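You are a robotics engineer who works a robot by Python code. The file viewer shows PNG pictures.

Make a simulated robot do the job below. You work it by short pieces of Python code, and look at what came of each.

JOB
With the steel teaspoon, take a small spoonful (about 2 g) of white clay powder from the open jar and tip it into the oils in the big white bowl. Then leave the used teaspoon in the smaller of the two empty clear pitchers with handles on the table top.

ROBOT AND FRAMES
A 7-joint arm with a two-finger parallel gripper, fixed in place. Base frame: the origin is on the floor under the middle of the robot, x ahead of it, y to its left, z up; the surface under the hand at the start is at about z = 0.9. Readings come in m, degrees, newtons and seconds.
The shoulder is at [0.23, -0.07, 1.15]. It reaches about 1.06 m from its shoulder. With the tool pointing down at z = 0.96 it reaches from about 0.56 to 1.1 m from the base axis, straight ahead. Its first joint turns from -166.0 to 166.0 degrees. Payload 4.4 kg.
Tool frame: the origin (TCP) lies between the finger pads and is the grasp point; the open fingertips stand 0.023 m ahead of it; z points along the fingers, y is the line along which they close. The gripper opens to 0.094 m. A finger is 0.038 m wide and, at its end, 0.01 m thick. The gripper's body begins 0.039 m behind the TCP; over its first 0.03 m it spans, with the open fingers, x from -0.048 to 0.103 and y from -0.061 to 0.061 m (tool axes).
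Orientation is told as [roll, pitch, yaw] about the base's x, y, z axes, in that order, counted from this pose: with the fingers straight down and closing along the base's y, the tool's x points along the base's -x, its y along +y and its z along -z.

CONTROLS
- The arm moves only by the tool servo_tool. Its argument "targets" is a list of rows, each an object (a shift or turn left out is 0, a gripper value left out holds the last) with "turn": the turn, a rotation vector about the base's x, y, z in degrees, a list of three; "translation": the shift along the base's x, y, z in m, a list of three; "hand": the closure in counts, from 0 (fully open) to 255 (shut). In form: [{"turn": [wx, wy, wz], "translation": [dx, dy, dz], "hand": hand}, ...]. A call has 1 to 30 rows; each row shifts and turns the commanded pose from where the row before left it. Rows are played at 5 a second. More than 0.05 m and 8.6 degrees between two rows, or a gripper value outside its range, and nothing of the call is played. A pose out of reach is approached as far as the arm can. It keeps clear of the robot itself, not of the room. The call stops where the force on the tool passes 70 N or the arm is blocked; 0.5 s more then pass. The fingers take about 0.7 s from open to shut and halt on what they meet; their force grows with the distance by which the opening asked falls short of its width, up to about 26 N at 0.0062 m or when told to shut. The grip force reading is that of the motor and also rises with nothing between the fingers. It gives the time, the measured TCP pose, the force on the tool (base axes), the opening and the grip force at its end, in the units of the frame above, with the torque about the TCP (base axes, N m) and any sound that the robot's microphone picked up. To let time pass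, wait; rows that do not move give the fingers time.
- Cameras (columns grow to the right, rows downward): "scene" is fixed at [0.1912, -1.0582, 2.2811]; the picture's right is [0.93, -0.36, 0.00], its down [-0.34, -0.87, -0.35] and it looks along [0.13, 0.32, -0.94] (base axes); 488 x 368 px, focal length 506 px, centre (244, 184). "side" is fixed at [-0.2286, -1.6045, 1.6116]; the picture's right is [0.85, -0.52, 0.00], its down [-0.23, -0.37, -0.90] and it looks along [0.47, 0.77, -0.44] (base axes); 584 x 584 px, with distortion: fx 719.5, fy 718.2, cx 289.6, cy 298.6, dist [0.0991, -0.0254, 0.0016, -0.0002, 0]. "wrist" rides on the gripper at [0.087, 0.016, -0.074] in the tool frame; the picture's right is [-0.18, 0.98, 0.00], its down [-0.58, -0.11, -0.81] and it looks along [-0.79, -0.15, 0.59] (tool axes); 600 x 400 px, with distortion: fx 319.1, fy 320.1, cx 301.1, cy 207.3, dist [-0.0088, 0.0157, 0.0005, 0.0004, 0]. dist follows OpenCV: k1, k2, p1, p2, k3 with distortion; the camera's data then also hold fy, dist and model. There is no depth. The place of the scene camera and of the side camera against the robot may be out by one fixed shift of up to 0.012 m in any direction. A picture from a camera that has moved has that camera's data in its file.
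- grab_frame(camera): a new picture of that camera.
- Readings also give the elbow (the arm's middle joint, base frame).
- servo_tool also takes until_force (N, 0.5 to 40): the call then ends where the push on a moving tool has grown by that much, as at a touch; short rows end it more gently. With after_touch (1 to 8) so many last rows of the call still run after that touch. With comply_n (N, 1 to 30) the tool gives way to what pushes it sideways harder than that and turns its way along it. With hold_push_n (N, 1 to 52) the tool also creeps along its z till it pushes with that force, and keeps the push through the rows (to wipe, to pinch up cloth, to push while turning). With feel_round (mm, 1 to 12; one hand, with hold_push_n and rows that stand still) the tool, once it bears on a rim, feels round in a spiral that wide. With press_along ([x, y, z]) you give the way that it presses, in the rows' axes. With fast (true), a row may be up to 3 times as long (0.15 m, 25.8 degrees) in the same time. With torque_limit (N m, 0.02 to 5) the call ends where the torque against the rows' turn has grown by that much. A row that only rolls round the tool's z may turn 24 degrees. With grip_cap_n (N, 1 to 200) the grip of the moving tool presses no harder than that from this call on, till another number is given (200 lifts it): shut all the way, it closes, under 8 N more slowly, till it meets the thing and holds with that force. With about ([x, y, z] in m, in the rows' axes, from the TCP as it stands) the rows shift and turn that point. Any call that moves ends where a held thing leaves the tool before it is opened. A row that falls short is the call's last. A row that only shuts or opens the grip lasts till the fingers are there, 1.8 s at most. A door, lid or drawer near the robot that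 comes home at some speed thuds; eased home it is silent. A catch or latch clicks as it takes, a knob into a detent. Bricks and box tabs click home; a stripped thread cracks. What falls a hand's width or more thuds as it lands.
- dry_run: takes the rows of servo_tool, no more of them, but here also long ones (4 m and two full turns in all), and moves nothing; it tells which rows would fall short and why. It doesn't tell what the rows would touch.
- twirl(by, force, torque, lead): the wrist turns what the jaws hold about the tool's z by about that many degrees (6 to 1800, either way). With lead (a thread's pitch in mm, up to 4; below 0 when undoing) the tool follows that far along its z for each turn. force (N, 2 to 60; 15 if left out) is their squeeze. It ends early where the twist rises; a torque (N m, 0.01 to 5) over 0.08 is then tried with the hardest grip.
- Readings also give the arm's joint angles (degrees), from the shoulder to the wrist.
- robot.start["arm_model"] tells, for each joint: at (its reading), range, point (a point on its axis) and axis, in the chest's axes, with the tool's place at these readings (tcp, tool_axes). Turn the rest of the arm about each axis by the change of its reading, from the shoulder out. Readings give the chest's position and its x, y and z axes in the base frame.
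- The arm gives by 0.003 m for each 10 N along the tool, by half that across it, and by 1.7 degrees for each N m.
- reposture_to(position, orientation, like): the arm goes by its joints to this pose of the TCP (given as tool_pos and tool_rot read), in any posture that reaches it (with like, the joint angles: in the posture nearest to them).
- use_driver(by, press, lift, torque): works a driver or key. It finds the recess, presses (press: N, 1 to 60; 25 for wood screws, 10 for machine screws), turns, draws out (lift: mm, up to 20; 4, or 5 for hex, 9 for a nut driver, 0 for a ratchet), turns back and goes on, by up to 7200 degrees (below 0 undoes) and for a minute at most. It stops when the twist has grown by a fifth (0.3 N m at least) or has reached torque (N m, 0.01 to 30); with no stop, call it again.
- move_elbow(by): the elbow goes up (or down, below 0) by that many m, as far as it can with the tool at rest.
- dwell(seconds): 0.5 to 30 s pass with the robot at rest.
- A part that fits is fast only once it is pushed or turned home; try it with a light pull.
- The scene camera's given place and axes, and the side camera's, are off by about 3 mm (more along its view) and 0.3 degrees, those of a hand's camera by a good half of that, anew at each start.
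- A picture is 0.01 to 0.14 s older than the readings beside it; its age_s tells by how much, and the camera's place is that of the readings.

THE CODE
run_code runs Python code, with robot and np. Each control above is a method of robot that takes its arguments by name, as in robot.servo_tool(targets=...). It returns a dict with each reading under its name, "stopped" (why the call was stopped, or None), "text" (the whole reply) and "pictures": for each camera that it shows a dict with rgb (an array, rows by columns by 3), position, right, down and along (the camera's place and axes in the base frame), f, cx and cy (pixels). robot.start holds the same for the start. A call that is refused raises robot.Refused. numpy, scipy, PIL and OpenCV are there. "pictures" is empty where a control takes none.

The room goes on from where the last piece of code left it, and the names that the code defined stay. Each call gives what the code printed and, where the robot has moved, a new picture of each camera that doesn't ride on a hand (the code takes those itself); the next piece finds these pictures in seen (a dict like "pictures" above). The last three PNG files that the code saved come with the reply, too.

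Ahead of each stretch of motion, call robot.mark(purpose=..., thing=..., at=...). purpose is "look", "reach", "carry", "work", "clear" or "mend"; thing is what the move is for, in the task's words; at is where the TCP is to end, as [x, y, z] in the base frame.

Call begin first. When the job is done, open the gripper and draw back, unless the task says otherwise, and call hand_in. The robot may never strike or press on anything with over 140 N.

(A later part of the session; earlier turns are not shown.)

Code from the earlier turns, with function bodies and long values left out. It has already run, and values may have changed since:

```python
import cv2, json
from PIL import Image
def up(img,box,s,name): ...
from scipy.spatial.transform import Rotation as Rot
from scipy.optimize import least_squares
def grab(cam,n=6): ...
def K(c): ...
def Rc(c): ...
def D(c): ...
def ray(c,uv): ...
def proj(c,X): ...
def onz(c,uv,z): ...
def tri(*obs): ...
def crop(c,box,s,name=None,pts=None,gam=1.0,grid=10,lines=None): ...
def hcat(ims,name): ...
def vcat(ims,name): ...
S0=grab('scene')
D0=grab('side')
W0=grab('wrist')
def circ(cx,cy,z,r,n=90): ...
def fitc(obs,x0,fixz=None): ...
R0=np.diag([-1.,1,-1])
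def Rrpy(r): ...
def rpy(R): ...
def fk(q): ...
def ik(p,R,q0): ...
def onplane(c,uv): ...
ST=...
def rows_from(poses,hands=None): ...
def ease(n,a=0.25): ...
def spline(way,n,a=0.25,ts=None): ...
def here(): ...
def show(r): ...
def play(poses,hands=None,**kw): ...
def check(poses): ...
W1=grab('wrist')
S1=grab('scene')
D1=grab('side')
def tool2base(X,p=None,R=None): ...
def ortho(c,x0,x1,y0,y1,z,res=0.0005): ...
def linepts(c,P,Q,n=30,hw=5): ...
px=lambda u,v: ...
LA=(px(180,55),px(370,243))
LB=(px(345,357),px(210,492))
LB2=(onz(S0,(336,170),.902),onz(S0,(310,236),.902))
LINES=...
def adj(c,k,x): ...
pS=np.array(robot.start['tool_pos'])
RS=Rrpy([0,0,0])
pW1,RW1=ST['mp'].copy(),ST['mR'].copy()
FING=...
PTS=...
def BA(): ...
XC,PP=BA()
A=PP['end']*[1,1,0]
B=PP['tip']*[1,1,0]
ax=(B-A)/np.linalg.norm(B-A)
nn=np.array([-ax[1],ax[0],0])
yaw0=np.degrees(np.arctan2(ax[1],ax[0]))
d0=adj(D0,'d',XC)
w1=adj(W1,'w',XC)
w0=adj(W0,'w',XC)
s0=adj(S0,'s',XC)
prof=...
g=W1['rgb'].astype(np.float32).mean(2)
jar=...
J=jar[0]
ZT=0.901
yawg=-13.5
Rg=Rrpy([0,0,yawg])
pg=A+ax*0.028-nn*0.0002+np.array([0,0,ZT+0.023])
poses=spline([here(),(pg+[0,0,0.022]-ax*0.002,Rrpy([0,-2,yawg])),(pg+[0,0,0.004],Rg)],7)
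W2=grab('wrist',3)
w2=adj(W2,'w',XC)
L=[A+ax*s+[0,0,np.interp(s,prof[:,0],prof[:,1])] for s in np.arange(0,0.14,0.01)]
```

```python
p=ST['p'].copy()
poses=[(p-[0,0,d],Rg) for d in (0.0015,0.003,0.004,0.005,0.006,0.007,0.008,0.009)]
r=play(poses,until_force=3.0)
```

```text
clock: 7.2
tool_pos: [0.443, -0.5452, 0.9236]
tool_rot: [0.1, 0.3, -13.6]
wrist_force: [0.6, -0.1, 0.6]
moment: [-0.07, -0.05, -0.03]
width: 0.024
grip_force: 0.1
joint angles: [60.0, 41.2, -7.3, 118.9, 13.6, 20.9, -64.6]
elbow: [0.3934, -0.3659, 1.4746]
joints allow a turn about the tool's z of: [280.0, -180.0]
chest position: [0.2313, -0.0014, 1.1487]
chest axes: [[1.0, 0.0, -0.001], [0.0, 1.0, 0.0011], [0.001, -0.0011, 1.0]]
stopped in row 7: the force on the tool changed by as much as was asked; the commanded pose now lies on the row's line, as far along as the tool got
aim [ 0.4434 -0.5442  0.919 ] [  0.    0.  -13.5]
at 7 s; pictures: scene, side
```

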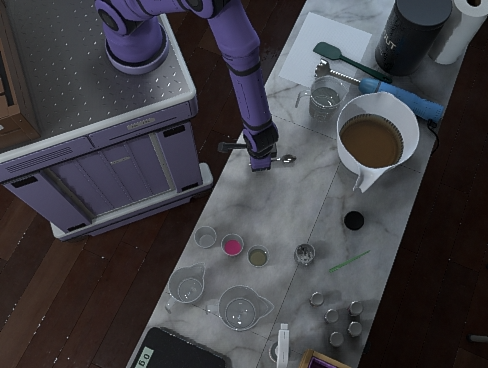

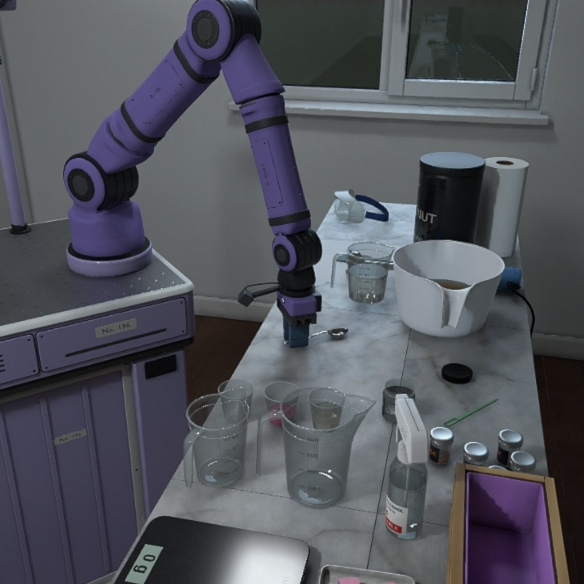

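```python
ST['p']=np.array([p[0],p[1],0.9236]);ST['R']=Rg.copy()
r=play([here()],hands=[255],grip_cap_n=18)
W3=grab('wrist',3);pW3,RW3=ST['mp'].copy(),ST['mR'].copy();w3=adj(W3,'w',XC)
D3=grab('side');S3=grab('scene')
crop(W3,(220,60,400,250),5,'a.png',gam=.6,pts=proj(w3,L))
vcat([crop(D0,(275,315,360,355),12,gam=.8),crop(D3,(275,315,360,355),12,gam=.8)],'b.png')
```

```text
clock: 8.1
tool_pos: [0.4431, -0.5457, 0.9236]
tool_rot: [0.2, -0.1, -13.6]
wrist_force: [0.0, 0.5, 2.5]
mean force: [-0.51, 0.09, 1.34]
moment: [0.03, 0.01, 0.02]
width: 0.0085
grip_force: 18.8
joint angles: [60.3, 41.1, -7.0, 118.9, 13.8, 20.8, -64.8]
elbow: [0.3951, -0.3656, 1.4748]
joints allow a turn about the tool's z of: [280.0, -180.0]
chest position: [0.2313, -0.0014, 1.1487]
chest axes: [[1.0, 0.0, -0.001], [0.0, 1.0, 0.0011], [0.001, -0.0011, 1.0]]
aim [ 0.4434 -0.5442  0.9236] [  0.    0.  -13.5]
at 8 s; pictures: scene, side, a.png, b.png
```

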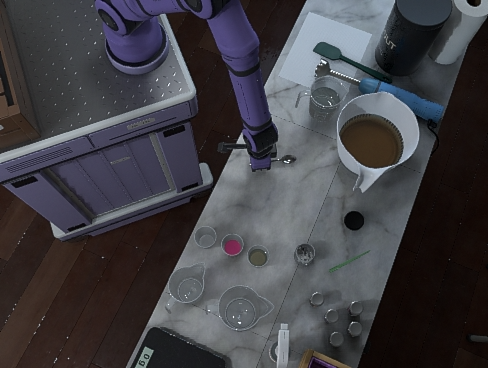

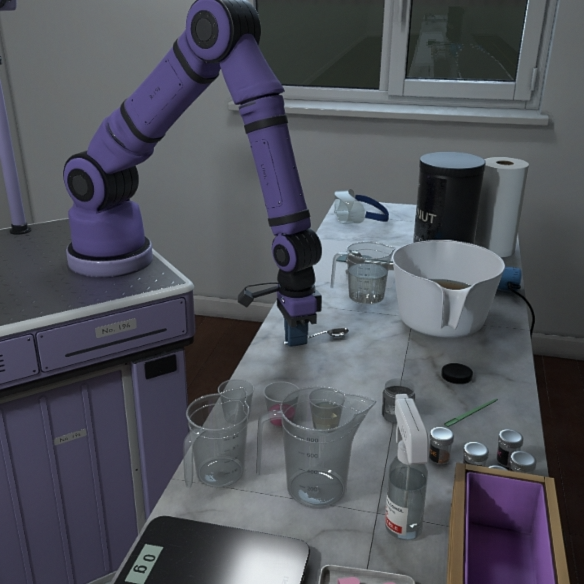

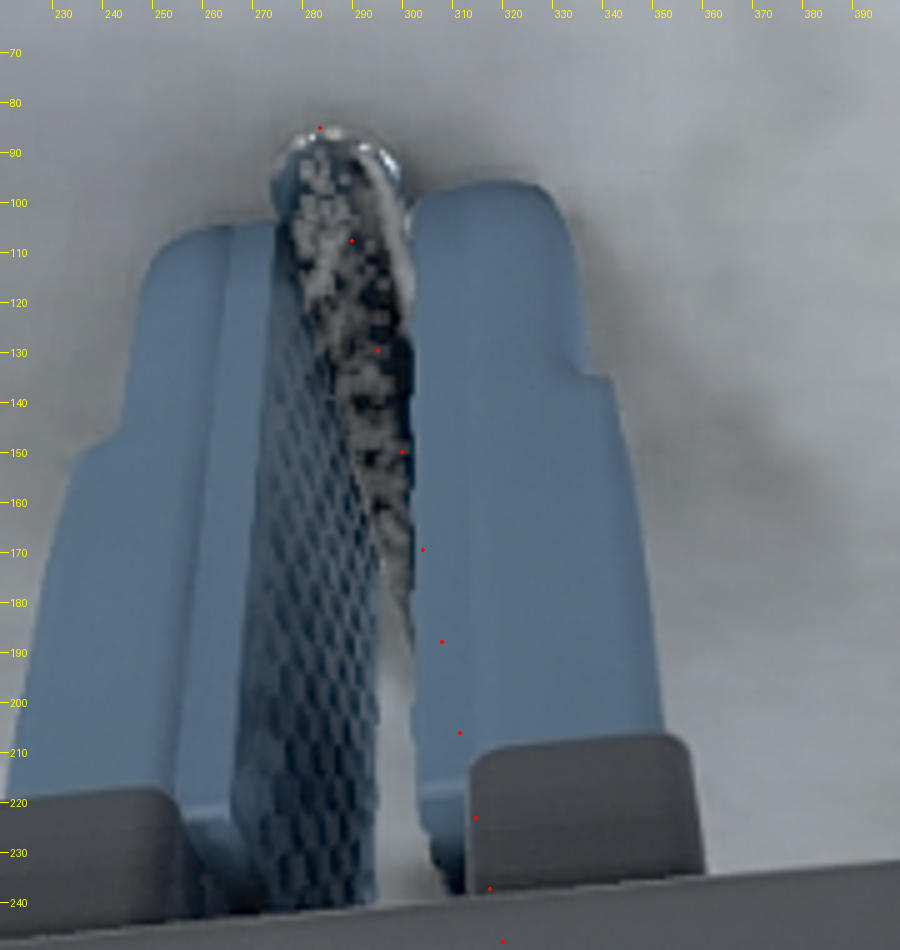

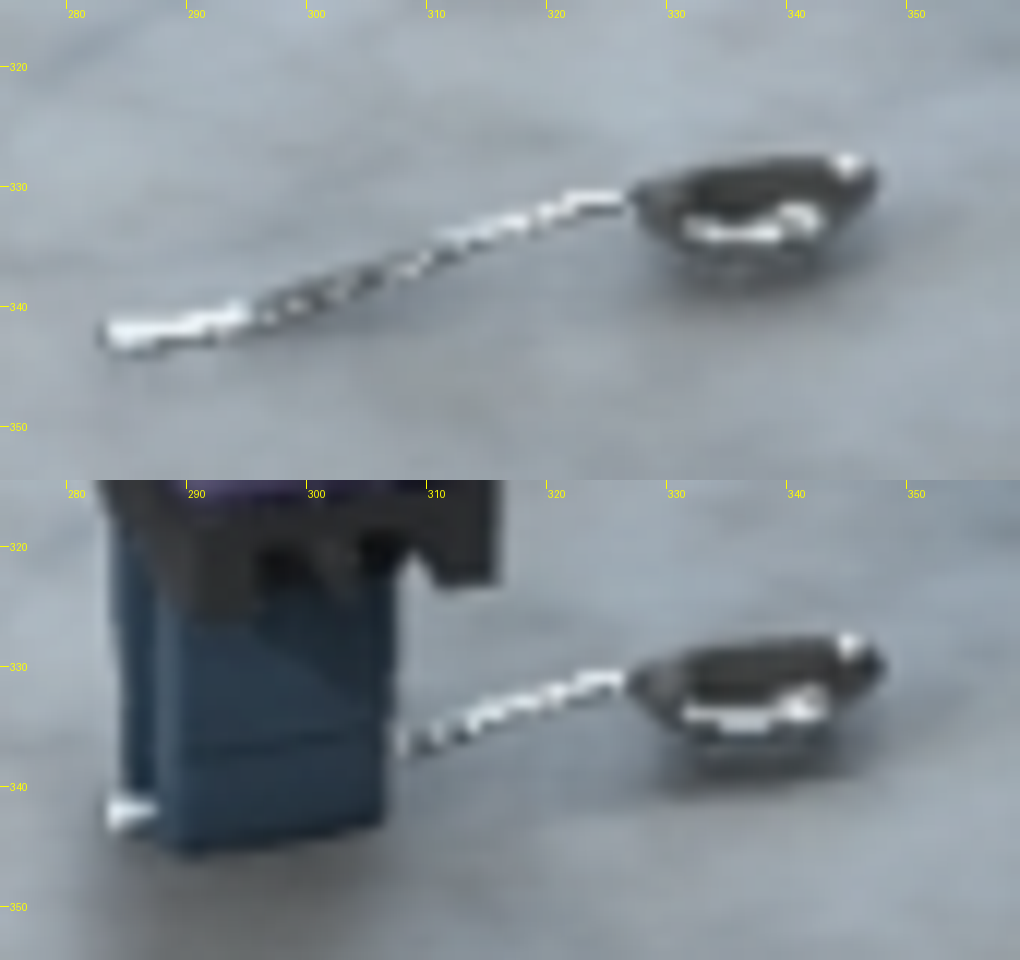

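```python
ZT=0.9005
TIP=RW3.T@(PP['tip']-pW3);print('tip in tool',TIP)
TIP=np.array([TIP[0],0,TIP[2]])
def Rs(az,th,roll=0): return Rot.from_euler('xyz',[roll,th,az],degrees=True).as_matrix()@R0
def pose_pt(X,R,pt=None): 
    pt=TIP if pt is None else pt
    return (np.array(X,float)-R@pt,R)
CP=RW3.T@(w3['position']-pW3);CR=Rc(w3)@RW3
def wcam(p,R):
    c=dict(w3);c['position']=p+R@CP;c['right'],c['down'],c['along']=CR@R.T;return c
ims=[]
for p,R in [(np.array([0.432,-0.735,1.075]),Rs(0,40)),(np.array([0.432,-0.75,1.07]),Rs(3,42)),(np.array([0.44,-0.73,1.07]),Rs(0,45))]:
    c=wcam(p,R);print(p+R@TIP,c['position'],np.degrees(np.arctan2(np.linalg.norm(c['position'][:2]-J[:2]),c['position'][2]-0.94)))
    ims.append(crop(W3,(0,0,600,400),1,grid=0,lines=[proj(c,circ(*J)),proj(c,circ(J[0],J[1],0.92,0.026)),proj(c,circ(J[0],J[1],0.90,0.028))]))
hcat(ims,'a.png')
az=5;u=np.array([np.cos(np.radians(az)),np.sin(np.radians(az)),0])
JC=np.array([J[0],J[1],0])
for th,x,z in [(62,0,0.97),(70,0,0.93),(62,.012,0.91),(48,.023,0.91),(20,.022,0.95),(0,.022,.985)]:
    p,R=pose_pt(JC+u*x+[0,0,z],Rs(az,th));q,e=ik(p,R,ST['q']);print(th,p,np.round(q),round(e,2),fk(q)[2][5])
    print(robot.dry_run(targets=rows_from([(p+[0,0,.0],R)]))['text'])
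```

```text
tip in tool [-0.1103  0.0005  0.0126]
[ 0.5084 -0.735   0.9944] [ 0.4131 -0.7157  1.1876] 28.63534097431449
[ 0.5054 -0.7462  0.9868] [ 0.4161 -0.7315  1.1832] 26.122028044519045
[ 0.5091 -0.73    0.9831] [ 0.431  -0.7107  1.1839] 29.11932649265472
62 [ 0.4136 -0.8481  1.0733] [ 52.  71. -39.  49. -23.  83. -71.] 0.01 [ 0.5693 -0.8345  1.1565]
every row is in reach
70 [ 0.4283 -0.8469  1.038 ] [ 51.  78. -42.  45. -25.  87. -69.] 0.01 [ 0.594  -0.8324  1.0986]
every row is in reach
62 [ 0.4256 -0.8471  1.0133] [ 52.  76. -39.  46. -22.  83. -68.] 0.01 [ 0.5812 -0.8335  1.0965]
every row is in reach
48 [ 0.4128 -0.8482  1.0004] [ 55.  71. -32.  52. -16.  75. -69.] 0.01 [ 0.5438 -0.8368  1.1189]
every row is in reach
20 [ 0.3771 -0.8513  0.9996] [ 66.  62. -19.  60.  -4.  63. -79.] 0.0 [ 0.4373 -0.8461  1.1659]
every row is in reach
0 [ 0.3661 -0.8523  0.9976] [ 77.  59.  -6.  63.   6.  58. -89.] 0.0 [ 0.3661 -0.8523  1.1746]
every row is in reach
at 8 s; pictures: scene, side, a.png
```

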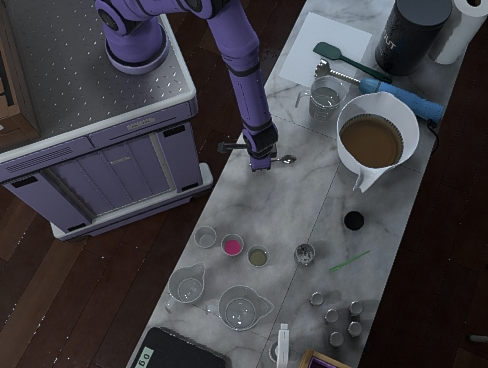

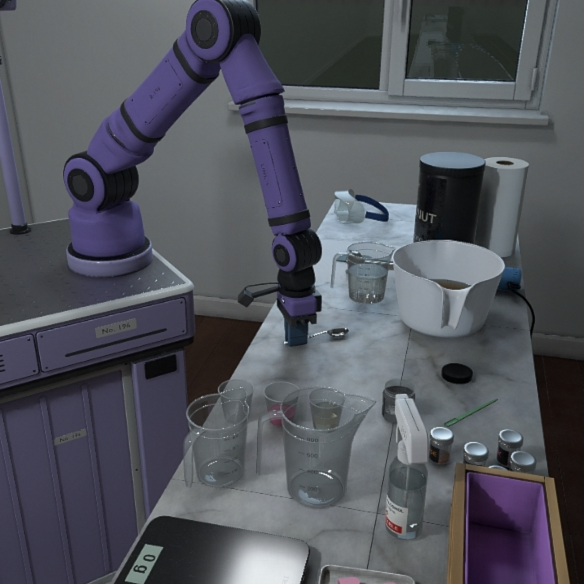

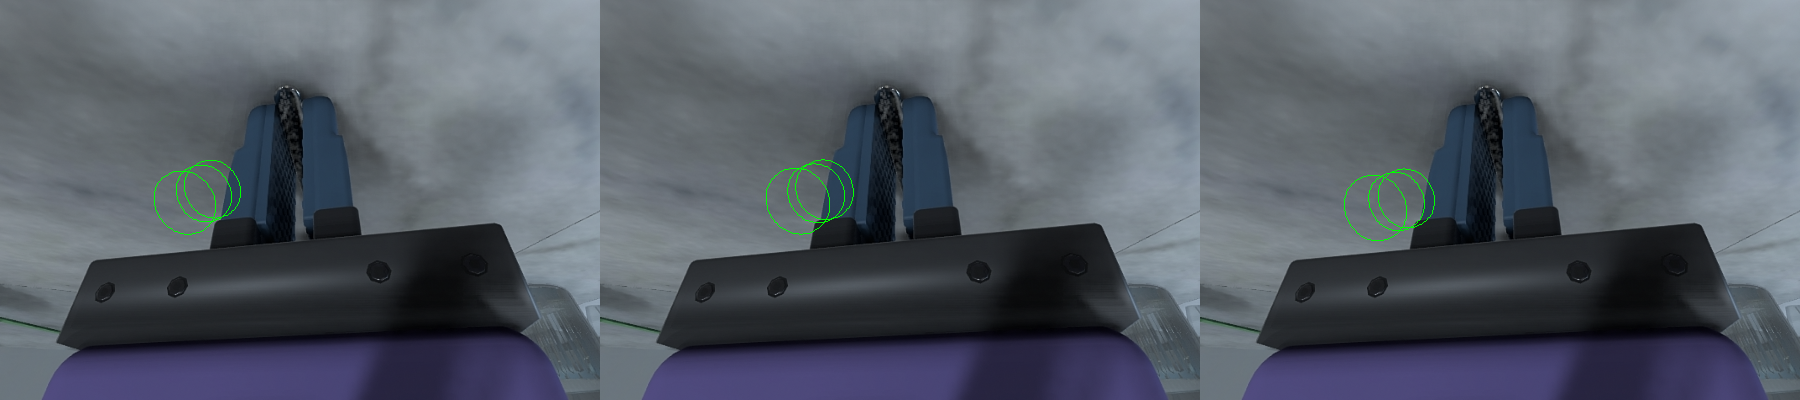

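```python
pL=np.array([0.432,-0.745,1.072]);RL=Rs(2,39)
p0=ST['p'].copy()
poses=spline([here(),(p0+[0,-0.002,0.03],Rs(-13,1)),(np.array([0.439,-0.62,1.025]),Rs(-7,17)),(pL,RL)],15)
print([round((p+R@TIP)[2],3) for p,R in poses])
robot.mark(purpose='carry',thing='steel teaspoon to the open jar',at=[float(x) for x in pL])
r=play(poses)
W4=grab('wrist');pW4,RW4=ST['mp'].copy(),ST['mR'].copy();w4=adj(W4,'w',XC)
D4=grab('side');S4=grab('scene');d4=adj(D4,'d',XC);s4=adj(S4,'s',XC)
SP=np.array([RW3.T@(A+ax*s+[0,0,z]-pW3) for s,z in prof]);SP[:,1]=0
crop(W4,(140,130,260,250),9,'a.png',gam=.7,lines=[proj(w4,circ(*J))])
hcat([crop(D4,(320,270,430,380),7,gam=.8,pts=proj(d4,tool2base(SP))),crop(S4,(260,160,340,240),9,gam=.8,pts=proj(s4,tool2base(SP)))],'b.png')
Image.fromarray(W4['rgb']).resize((1200,800),Image.BICUBIC).save('c.png')
```

```text
[np.float64(0.918), np.float64(0.935), np.float64(0.949), np.float64(0.96), np.float64(0.969), np.float64(0.975), np.float64(0.98), np.float64(0.984), np.float64(0.987), np.float64(0.99), np.float64(0.992), np.float64(0.994), np.float64(0.994), np.float64(0.993), np.float64(0.993)]
clock: 11.6
tool_pos: [0.4301, -0.7459, 1.0717]
tool_rot: [0.2, 39.1, 2.2]
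wrist_force: [0.4, -0.3, -0.8]
moment: [0.02, -0.01, -0.02]
width: 0.0085
grip_force: 19.4
joint angles: [49.3, 52.5, -27.6, 76.8, -16.3, 68.6, -63.7]
elbow: [0.4706, -0.3812, 1.4051]
joints allow a turn about the tool's z of: [280.0, -120.0]
chest position: [0.2313, -0.0012, 1.149]
chest axes: [[1.0, 0.0, -0.0012], [0.0, 1.0, 0.0013], [0.0012, -0.0013, 1.0]]
aim [ 0.432 -0.745  1.072] [ 0. 39.  2.]
at 12 s; pictures: scene, side, a.png, b.png, c.png
```

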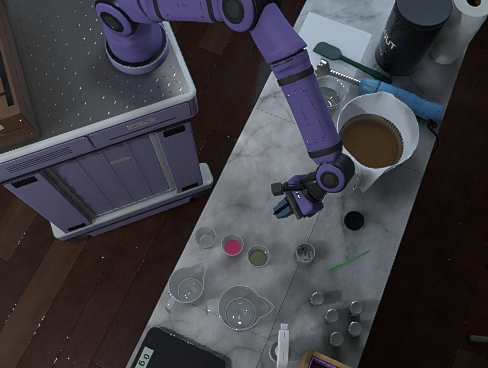

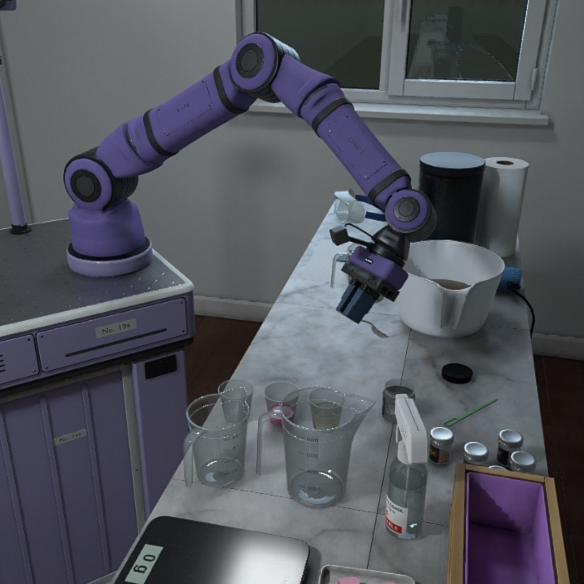

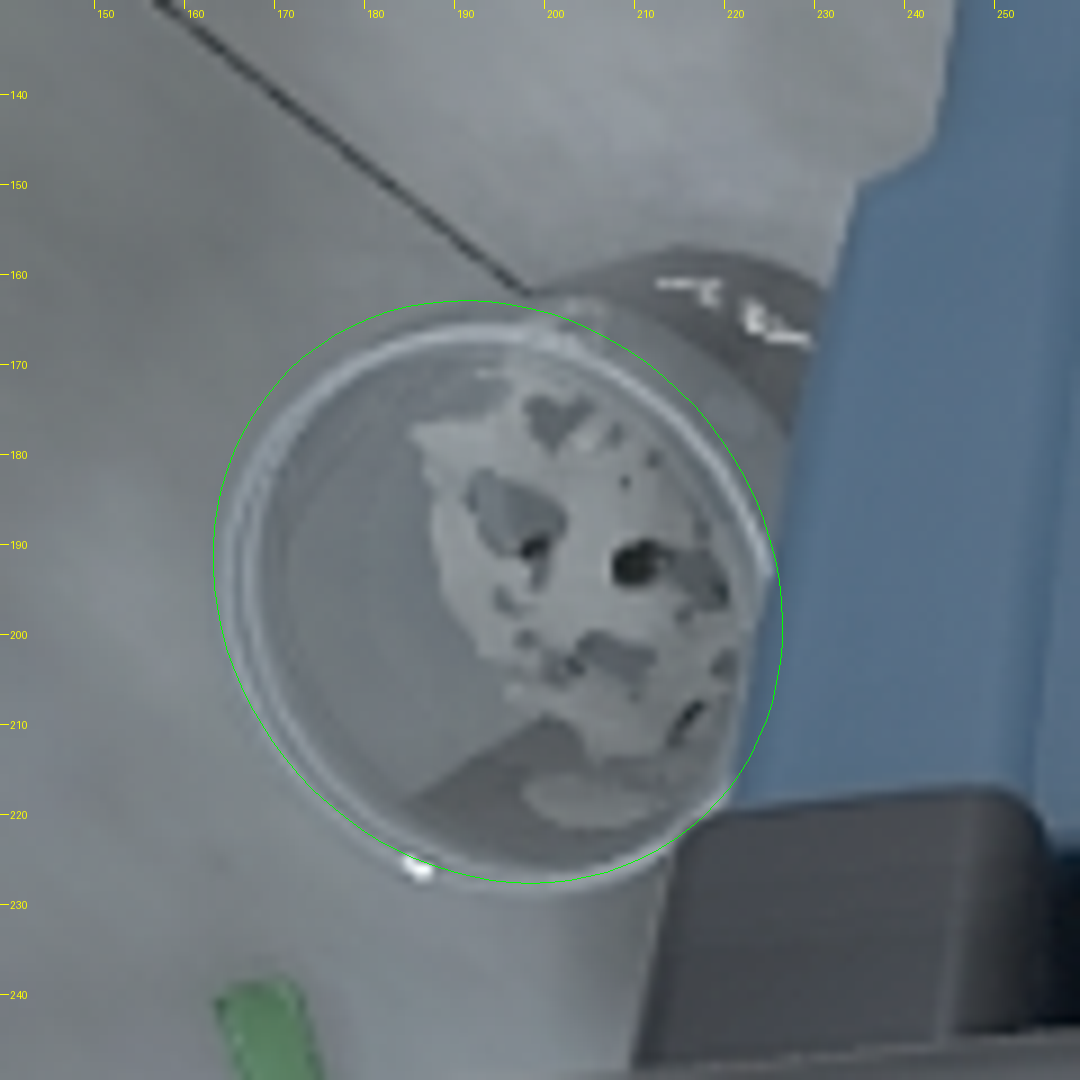

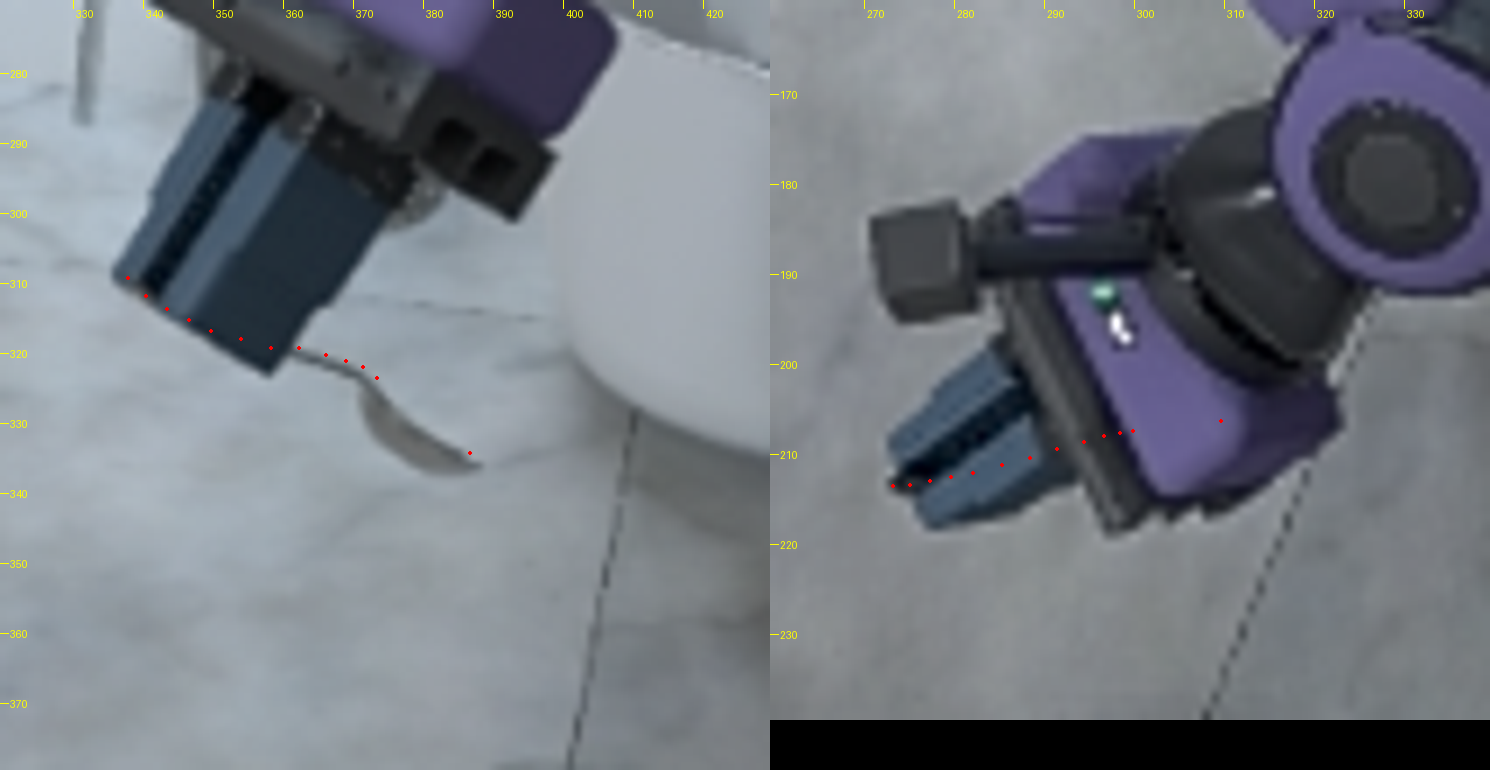

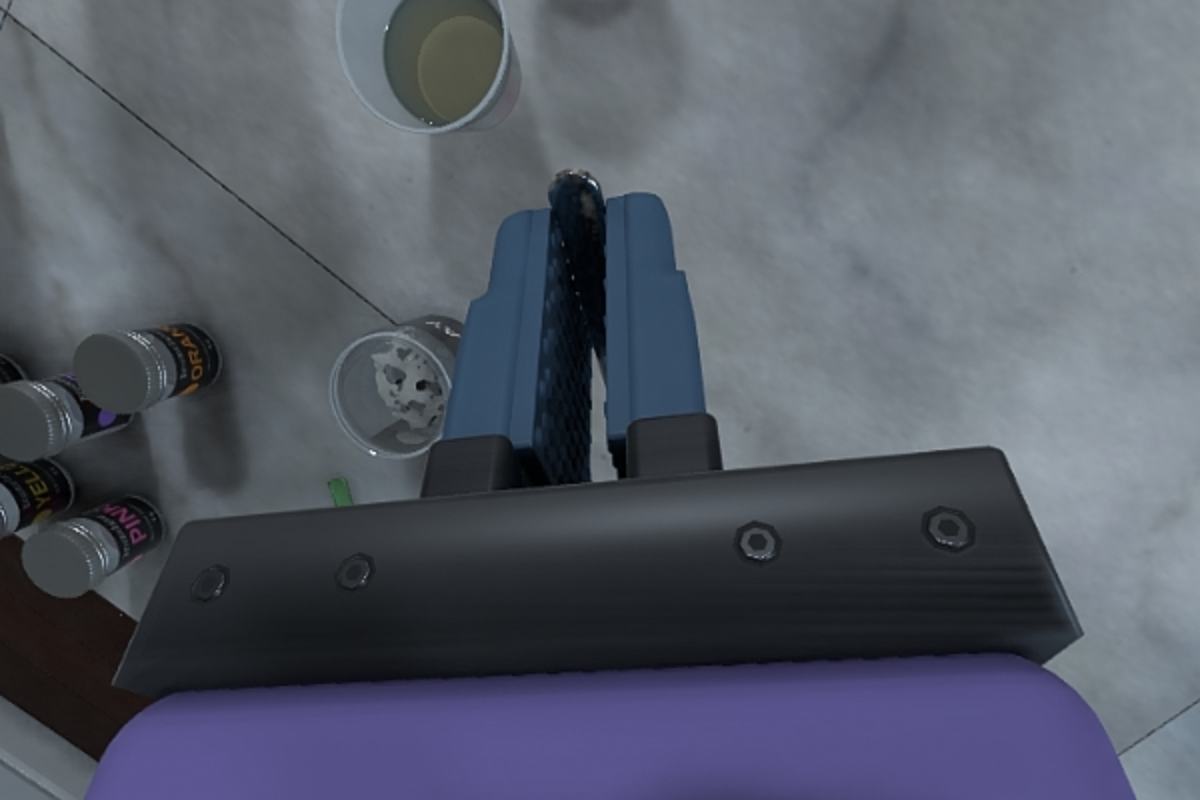

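```python
W4=grab('wrist',16);D4=grab('side',16);S4=grab('scene',16)
w4=adj(W4,'w',XC);d4=adj(D4,'d',XC);s4=adj(S4,'s',XC)
def enh(c,box,s,lo=None,hi=None,pts=None,lines=None,grid=10):
    x0,y0,x1,y1=box;a=c['rgb'].astype(float);sub=a[y0:y1,x0:x1]
    lo=np.percentile(sub,1) if lo is None else lo;hi=np.percentile(sub,99.7) if hi is None else hi
    cc=dict(c);cc['rgb']=np.clip((a-lo)/(hi-lo)*255,0,255).astype(np.uint8);return crop(cc,box,s,pts=pts,lines=lines,grid=grid)
enh(W4,(155,155,235,235),14,lo=70).save('a.png')
hcat([enh(D4,(375,372,420,428),16),enh(S4,(288,238,322,272),20)],'b.png')
enh(D4,(332,300,396,345),20).save('c.png')
```

```text
at 12 s; pictures: a.png, b.png, c.png
```

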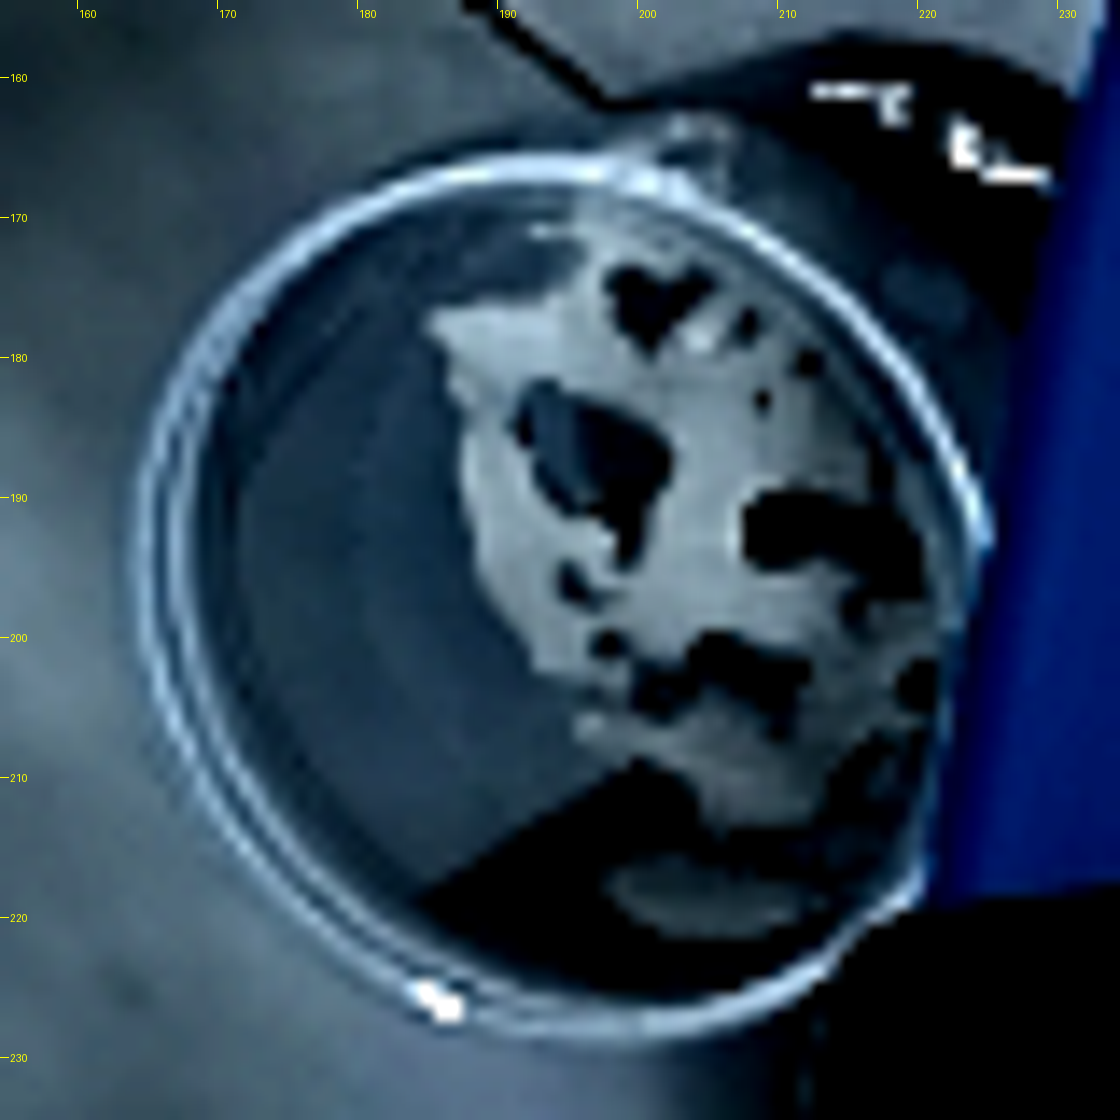

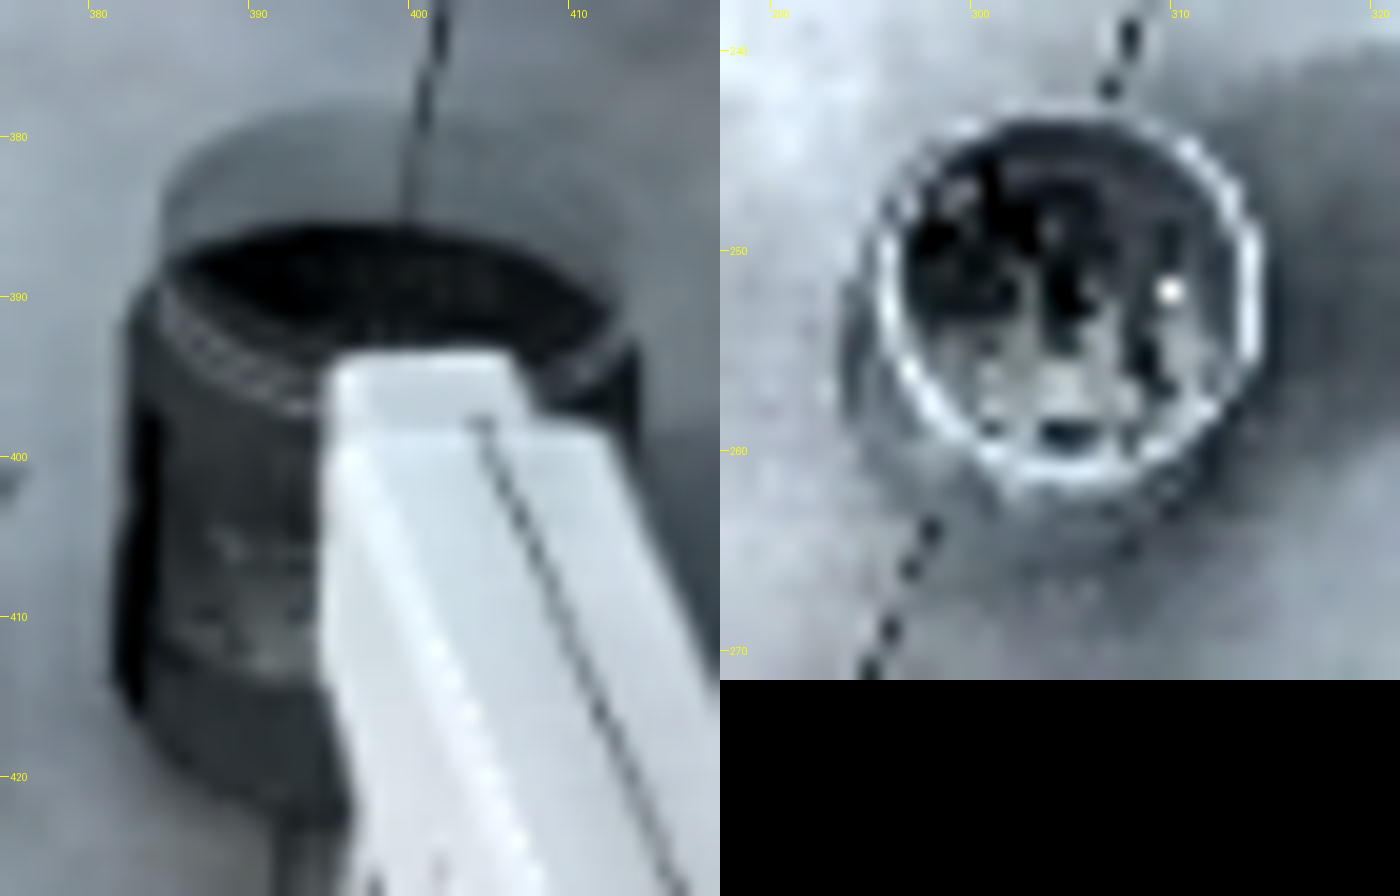

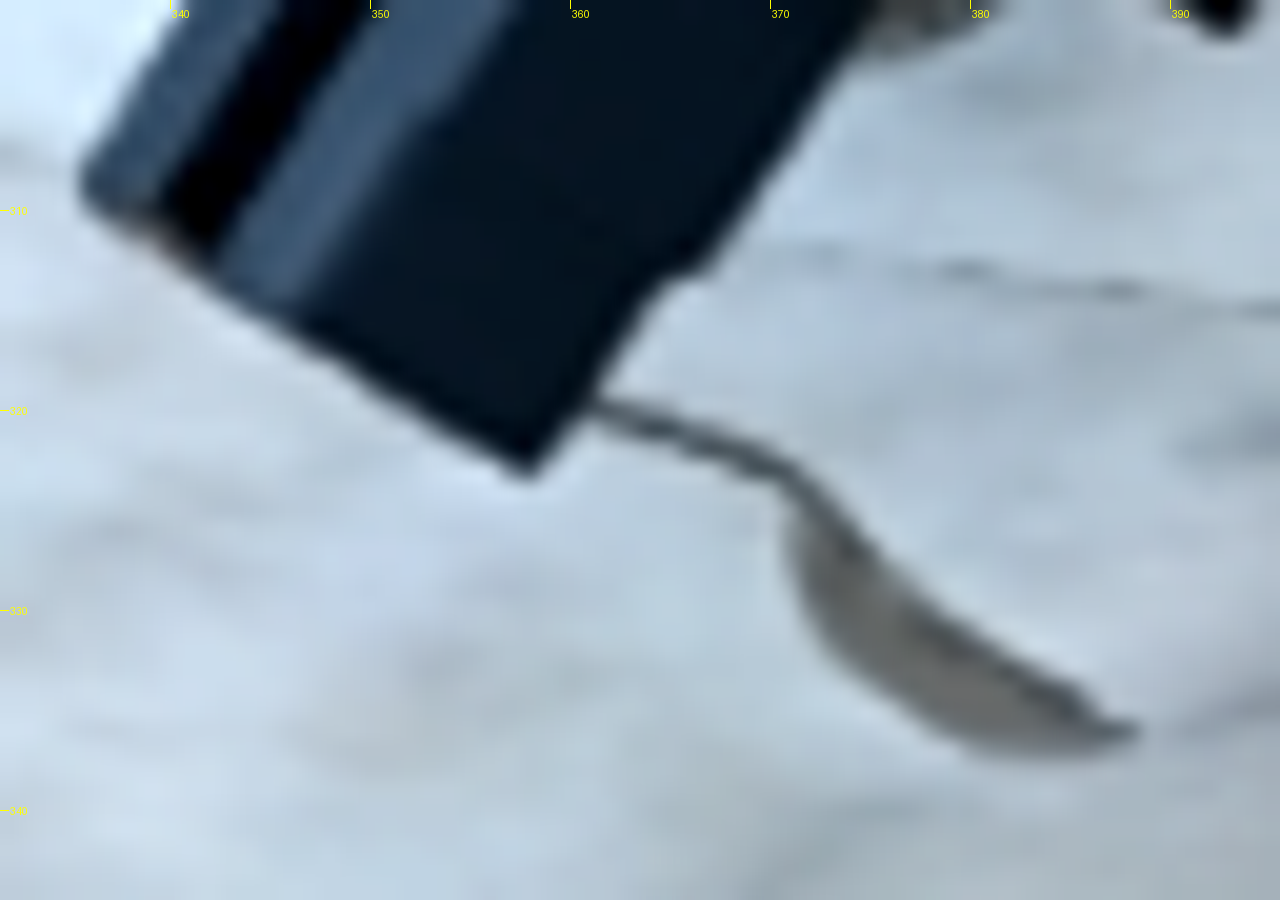

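```python
rimW4=[(193,166.5),(183,168.3),(175,173.5),(169.5,180),(166.2,193),(167.5,203.5),(173.5,215),(185,224.5),(197,227.2),(205,227.2),(212,224.2),(203,168),(212,174),(219,181.5),(223.5,190)]
obs=[(s0,[(304.8,243),(314,252),(295.8,252),(311,245.3),(298,246),(298.5,258.3),(311.5,258.3),(305,261.2)]),(d0,[(398.5,378.2),(384.9,387),(414,387.5),(390,395.2),(389,380.5),(409,381)]),(w0,[(31.2,57),(20,65.8),(10,64.5),(0,59.5),(27.5,47),(22,39.5),(27.5,64)]),(w4,rimW4),(w1,[(21,258),(15,265),(5,267),(10,250.5),(18,253.5)])]
J,e=fitc(obs,J);print(J,e)
for c,pts in obs: print(fitc([(c,pts)],J,fixz=J[2]))
for z in (0.952,0.955,0.958): print(fitc([(w4,rimW4)],J,fixz=z),fitc([obs[2]],J,fixz=z))
print('inner',fitc([(w4,[(193,168),(183,170),(176,174.5),(171,181),(168.7,193),(170,203.5),(175.5,214),(186,222.8),(197,225.8),(205,226),(212,175.5),(218,182.5)])],J,fixz=J[2]))
def oncyl(c,uv,C,r,far=True):
    o,d=ray(c,uv);a=d[:2]@d[:2];b=2*d[:2]@(o[:2]-C[:2]);cc=(o[:2]-C[:2])@(o[:2]-C[:2])-r*r;di=b*b-4*a*cc
    if di<0:return None
    return o+d*(-b+(1 if far else -1)*np.sqrt(di))/(2*a)
for uv in [(185,177.5),(187.5,188),(189,196),(193,202),(196,207),(205,213)]: print(uv,oncyl(w4,uv,J,0.026))
for uv in [(384.5,411),(388,413),(393,414),(393,423)]: print('side',uv,oncyl(d4,uv,J,0.027,False))
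print('base',fitc([(d0,[(382,414),(386,420),(393,423)]),(w0,[(10,4.5),(20,7),(30,12),(40,20),(48,30),(51,38)]),(w4,[(215,157),(225,158.5),(231,161),(208,158.5)])],J,fixz=0.903))
def ontool(c,uv,p,R):
    o,d=ray(c,uv);n=R[:,1];X=o+d*((p-o)@n)/(d@n);return R.T@(X-p)
for uv in [(361,319.7),(366,321.3),(370.5,323),(373,325.3),(388.4,336),(371,328),(373,332),(377,335),(381,337),(385,337.2)]: print(uv,ontool(d4,uv,pW4,RW4))
Ff=tool2base([[.0185,.0145,.022],[.0185,.005,.023],[.0185,-.005,.023],[.0185,-.0145,.022],[-.0185,-.0145,.022]],pW4,RW4);print(proj(d4,Ff))
enh(D4,(332,300,396,345),20,pts=np.r_[proj(d4,Ff),proj(d4,tool2base(SP,pW4,RW4))]).save('c.png')
```

```text
[ 0.4559 -0.8441  0.9546  0.0253] 0.0025
(array([ 0.4538, -0.8453,  0.9546,  0.0243]), np.float64(0.0003))
(array([ 0.4567, -0.8441,  0.9546,  0.0265]), np.float64(0.0022))
(array([ 0.4516, -0.8452,  0.9546,  0.0269]), np.float64(0.0003))
(array([ 0.4558, -0.8448,  0.9546,  0.0243]), np.float64(0.0002))
(array([ 0.4319, -0.8543,  0.9546,  0.0505]), np.float64(0.0006))
(array([ 0.4563, -0.8461,  0.952 ,  0.0246]), np.float64(0.0002)) (array([ 0.4524, -0.8479,  0.952 ,  0.0271]), np.float64(0.0003))
(array([ 0.4558, -0.8446,  0.955 ,  0.0242]), np.float64(0.0002)) (array([ 0.4514, -0.8449,  0.955 ,  0.0269]), np.float64(0.0003))
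(array([ 0.4552, -0.8431,  0.958 ,  0.0239]), np.float64(0.0002)) (array([ 0.4505, -0.8418,  0.958 ,  0.0267]), np.float64(0.0003))
inner (array([ 0.4558, -0.8443,  0.9546,  0.023 ]), np.float64(0.0003))
(185, 177.5) [ 0.4432 -0.8667  0.9229]
(187.5, 188) [ 0.4537 -0.87    0.916 ]
(189, 196) [ 0.4609 -0.8696  0.917 ]
(193, 202) [ 0.467  -0.8676  0.9156]
(196, 207) [ 0.4716 -0.8648  0.9172]
(205, 213) [ 0.478  -0.8577  0.9164]
side (384.5, 411) [ 0.4289 -0.8434  0.9177]
side (388, 413) [ 0.4299 -0.8513  0.9181]
side (393, 414) [ 0.4337 -0.8594  0.9197]
side (393, 423) [ 0.4343 -0.8603  0.9022]
base (array([ 0.4551, -0.847 ,  0.903 ,  0.0259]), np.float64(0.0004))
(361, 319.7) [-0.0336  0.      0.0145]
(366, 321.3) [-0.0464  0.      0.0122]
(370.5, 323) [-0.0584  0.      0.0106]
(373, 325.3) [-0.067   0.      0.0117]
(388.4, 336) [-0.1165 -0.      0.0133]
(371, 328) [-0.0663  0.      0.0175]
(373, 332) [-0.0762 -0.      0.0216]
(377, 335) [-0.0893 -0.      0.0224]
(381, 337) [-0.1011  0.      0.0217]
(385, 337.2) [-0.1105  0.      0.0183]
[[335.0675 308.8598]
 [338.1839 311.5368]
 [341.8443 313.8501]
 [345.6895 315.5597]
 [358.8031 323.6274]]
at 12 s; pictures: c.png
```

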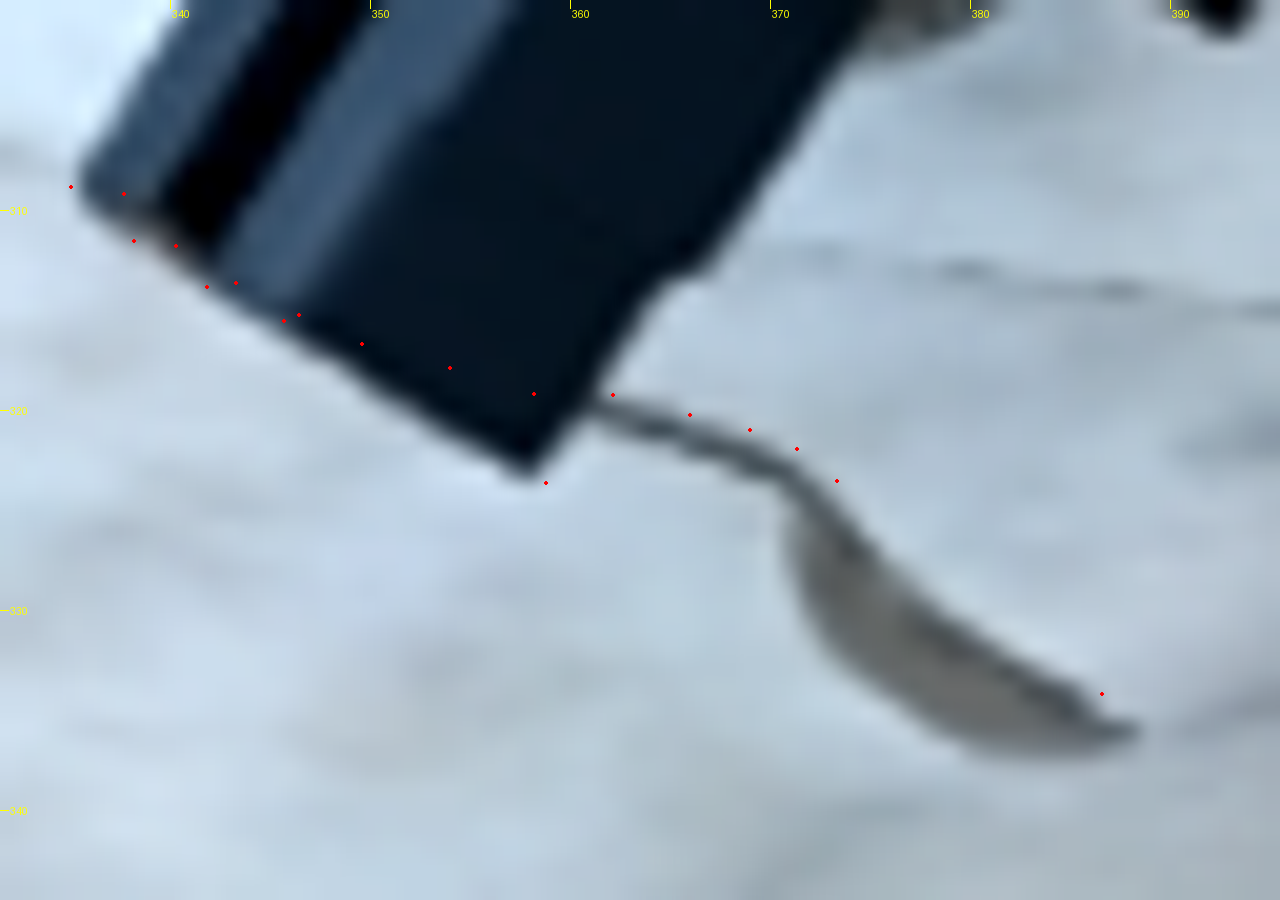

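```python
TIP=np.array([-0.111,0,0.0132]);BC=np.array([-0.0885,0,0.0125])
pts=[]
for rr in (1,.95,.85,.7,.5,.25):
    for t in np.linspace(0,2*np.pi,36,endpoint=False):
        x=0.0225*rr*np.cos(t);pts.append([BC[0]+x,0.014*rr*np.sin(t),BC[2]-x*0.035+0.010*(1-rr**2)**0.75])
for x in np.arange(-0.066,0.028,0.002):
    z=np.interp(x,[-0.066,-0.0584,-0.0464,-0.0336,-0.015,0,0.028],[0.0127,0.0116,0.0132,0.0155,0.02,0.022,0.022]);w=np.interp(x,[-0.066,-0.04,0],[.002,.0023,.0043])
    pts+=[[x,w,z],[x,-w,z]]
SPN=np.array(pts)
JC=np.array([0.4552,-0.8448,0]);ZR=0.9545
def rin(z): return np.interp(z,[0.90,0.939,0.944,1],[0.0255,0.0255,0.023,0.023])
def clr(p,R,u):
    X=p+SPN@R.T;d=X-JC;r=np.hypot(d[:,0],d[:,1]);z=X[:,2]
    c=np.where(z<=ZR,rin(z)-r,np.hypot(z-ZR,np.maximum(0,np.abs(r-0.024)-0.001)))
    back=(d@u)<0
    return (c[back].min() if back.any() else 1,c[~back].min() if (~back).any() else 1,z.min())
AZ=5;U=np.array([np.cos(np.radians(AZ)),np.sin(np.radians(AZ)),0]);V=np.array([-U[1],U[0],0])
def jp(x,z,th,y=0): return pose_pt(JC+U*x+V*y+[0,0,z],Rs(AZ,th))
for x,z in [(0.004,0.94),(0.002,0.93),(0,0.92),(0,0.912),(0.003,0.9065),(0.01,0.9065),(0.017,0.9065),(0.0235,0.908),(0.024,0.915),(0.0235,0.925),(0.0225,0.933),(0.0215,0.94),(0.0215,0.947),(0.0215,0.954),(0.022,0.96),(0.022,0.967)]:
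    for th in np.arange(0,90,.5):
        c=clr(*jp(x,z,th),U)
        if c[0]>0.0018: print(x,z,th,np.round(c,4));break
pe,Re=jp(0.006,0.963,72)
poses=spline([here(),(np.array([0.428,-0.815,1.08]),Rs(4,60)),(pe,Re)],11)
print([np.round(p+R@TIP,3) for p,R in poses])
robot.mark(purpose='carry',thing='steel teaspoon to the open jar',at=[float(x) for x in pe])
r=play(poses)
def state():
    X=tool2base(TIP);d=X-JC;print('tip in jar frame',round(d@U,4),round(d@V,4),round(X[2],4),'clr',np.round(clr(ST['mp'],ST['mR'],U),4))
state()
def look(name='a.png',n=8):
    global Dn,Sn,Wn
    Dn=grab('side',n);Sn=grab('scene',n);Wn=grab('wrist',3);d=adj(Dn,'d',XC);s=adj(Sn,'s',XC);X=tool2base(SPN[:36:3])
    hcat([enh(Dn,(365,335,435,430),11,pts=proj(d,X),lines=[proj(d,circ(JC[0],JC[1],ZR,0.0243))]),enh(Sn,(275,225,335,280),12,pts=proj(s,X))],name)
look()
```

```text
0.004 0.94 48.0 [0.0019 0.014  0.9396]
0.002 0.93 59.0 [0.0018 0.0185 0.93  ]
0 0.92 64.0 [0.0019 1.     0.92  ]
0 0.912 64.0 [0.0019 1.     0.912 ]
0.003 0.9065 62.5 [0.0021 0.0165 0.9065]
0.01 0.9065 56.5 [0.0019 0.0117 0.9064]
0.017 0.9065 52.0 [0.0022 0.0086 0.9063]
0.0235 0.908 47.0 [0.0022 0.0021 0.9076]
0.024 0.915 41.5 [0.002  0.0016 0.9144]
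0.0235 0.925 33.0 [0.0018 0.002  0.9237]
0.0225 0.933 26.0 [0.0021 0.003  0.9307]
0.0215 0.94 19.5 [0.002  0.0036 0.9364]
0.0215 0.947 12.0 [0.002  0.0015 0.9417]
0.0215 0.954 5.0 [0.0029 0.0015 0.9465]
0.022 0.96 2.0 [0.0056 0.0043 0.9516]
0.022 0.967 0.0 [0.0103 0.0097 0.958 ]
[array([ 0.508, -0.746,  0.992]), array([ 0.503, -0.755,  0.99 ]), array([ 0.496, -0.768,  0.988]), array([ 0.49 , -0.78 ,  0.986]), array([ 0.484, -0.791,  0.983]), array([ 0.478, -0.802,  0.98 ]), array([ 0.471, -0.813,  0.977]), array([ 0.466, -0.824,  0.973]), array([ 0.463, -0.834,  0.968]), array([ 0.462, -0.842,  0.964]), array([ 0.461, -0.844,  0.963])]
clock: 14.3
tool_pos: [0.44, -0.8461, 1.0711]
tool_rot: [-0.1, 72.2, 4.6]
wrist_force: [-0.1, -0.2, -0.4]
moment: [-0.02, -0.03, 0.0]
width: 0.0085
grip_force: 19.5
joint angles: [51.4, 75.2, -37.8, 43.3, -31.7, 90.6, -68.8]
elbow: [0.4949, -0.4469, 1.2364]
joints allow a turn about the tool's z of: [260.0, -110.0]
chest position: [0.2314, -0.0014, 1.149]
chest axes: [[1.0, 0.0, -0.0013], [0.0, 1.0, 0.0015], [0.0013, -0.0015, 1.0]]
aim [ 0.4395 -0.8462  1.0726] [-0. 72.  5.]
tip in jar frame 0.0061 -0.0001 0.9614 clr [0.0207 0.0172 0.9614]
at 14 s; pictures: scene, side, a.png
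```

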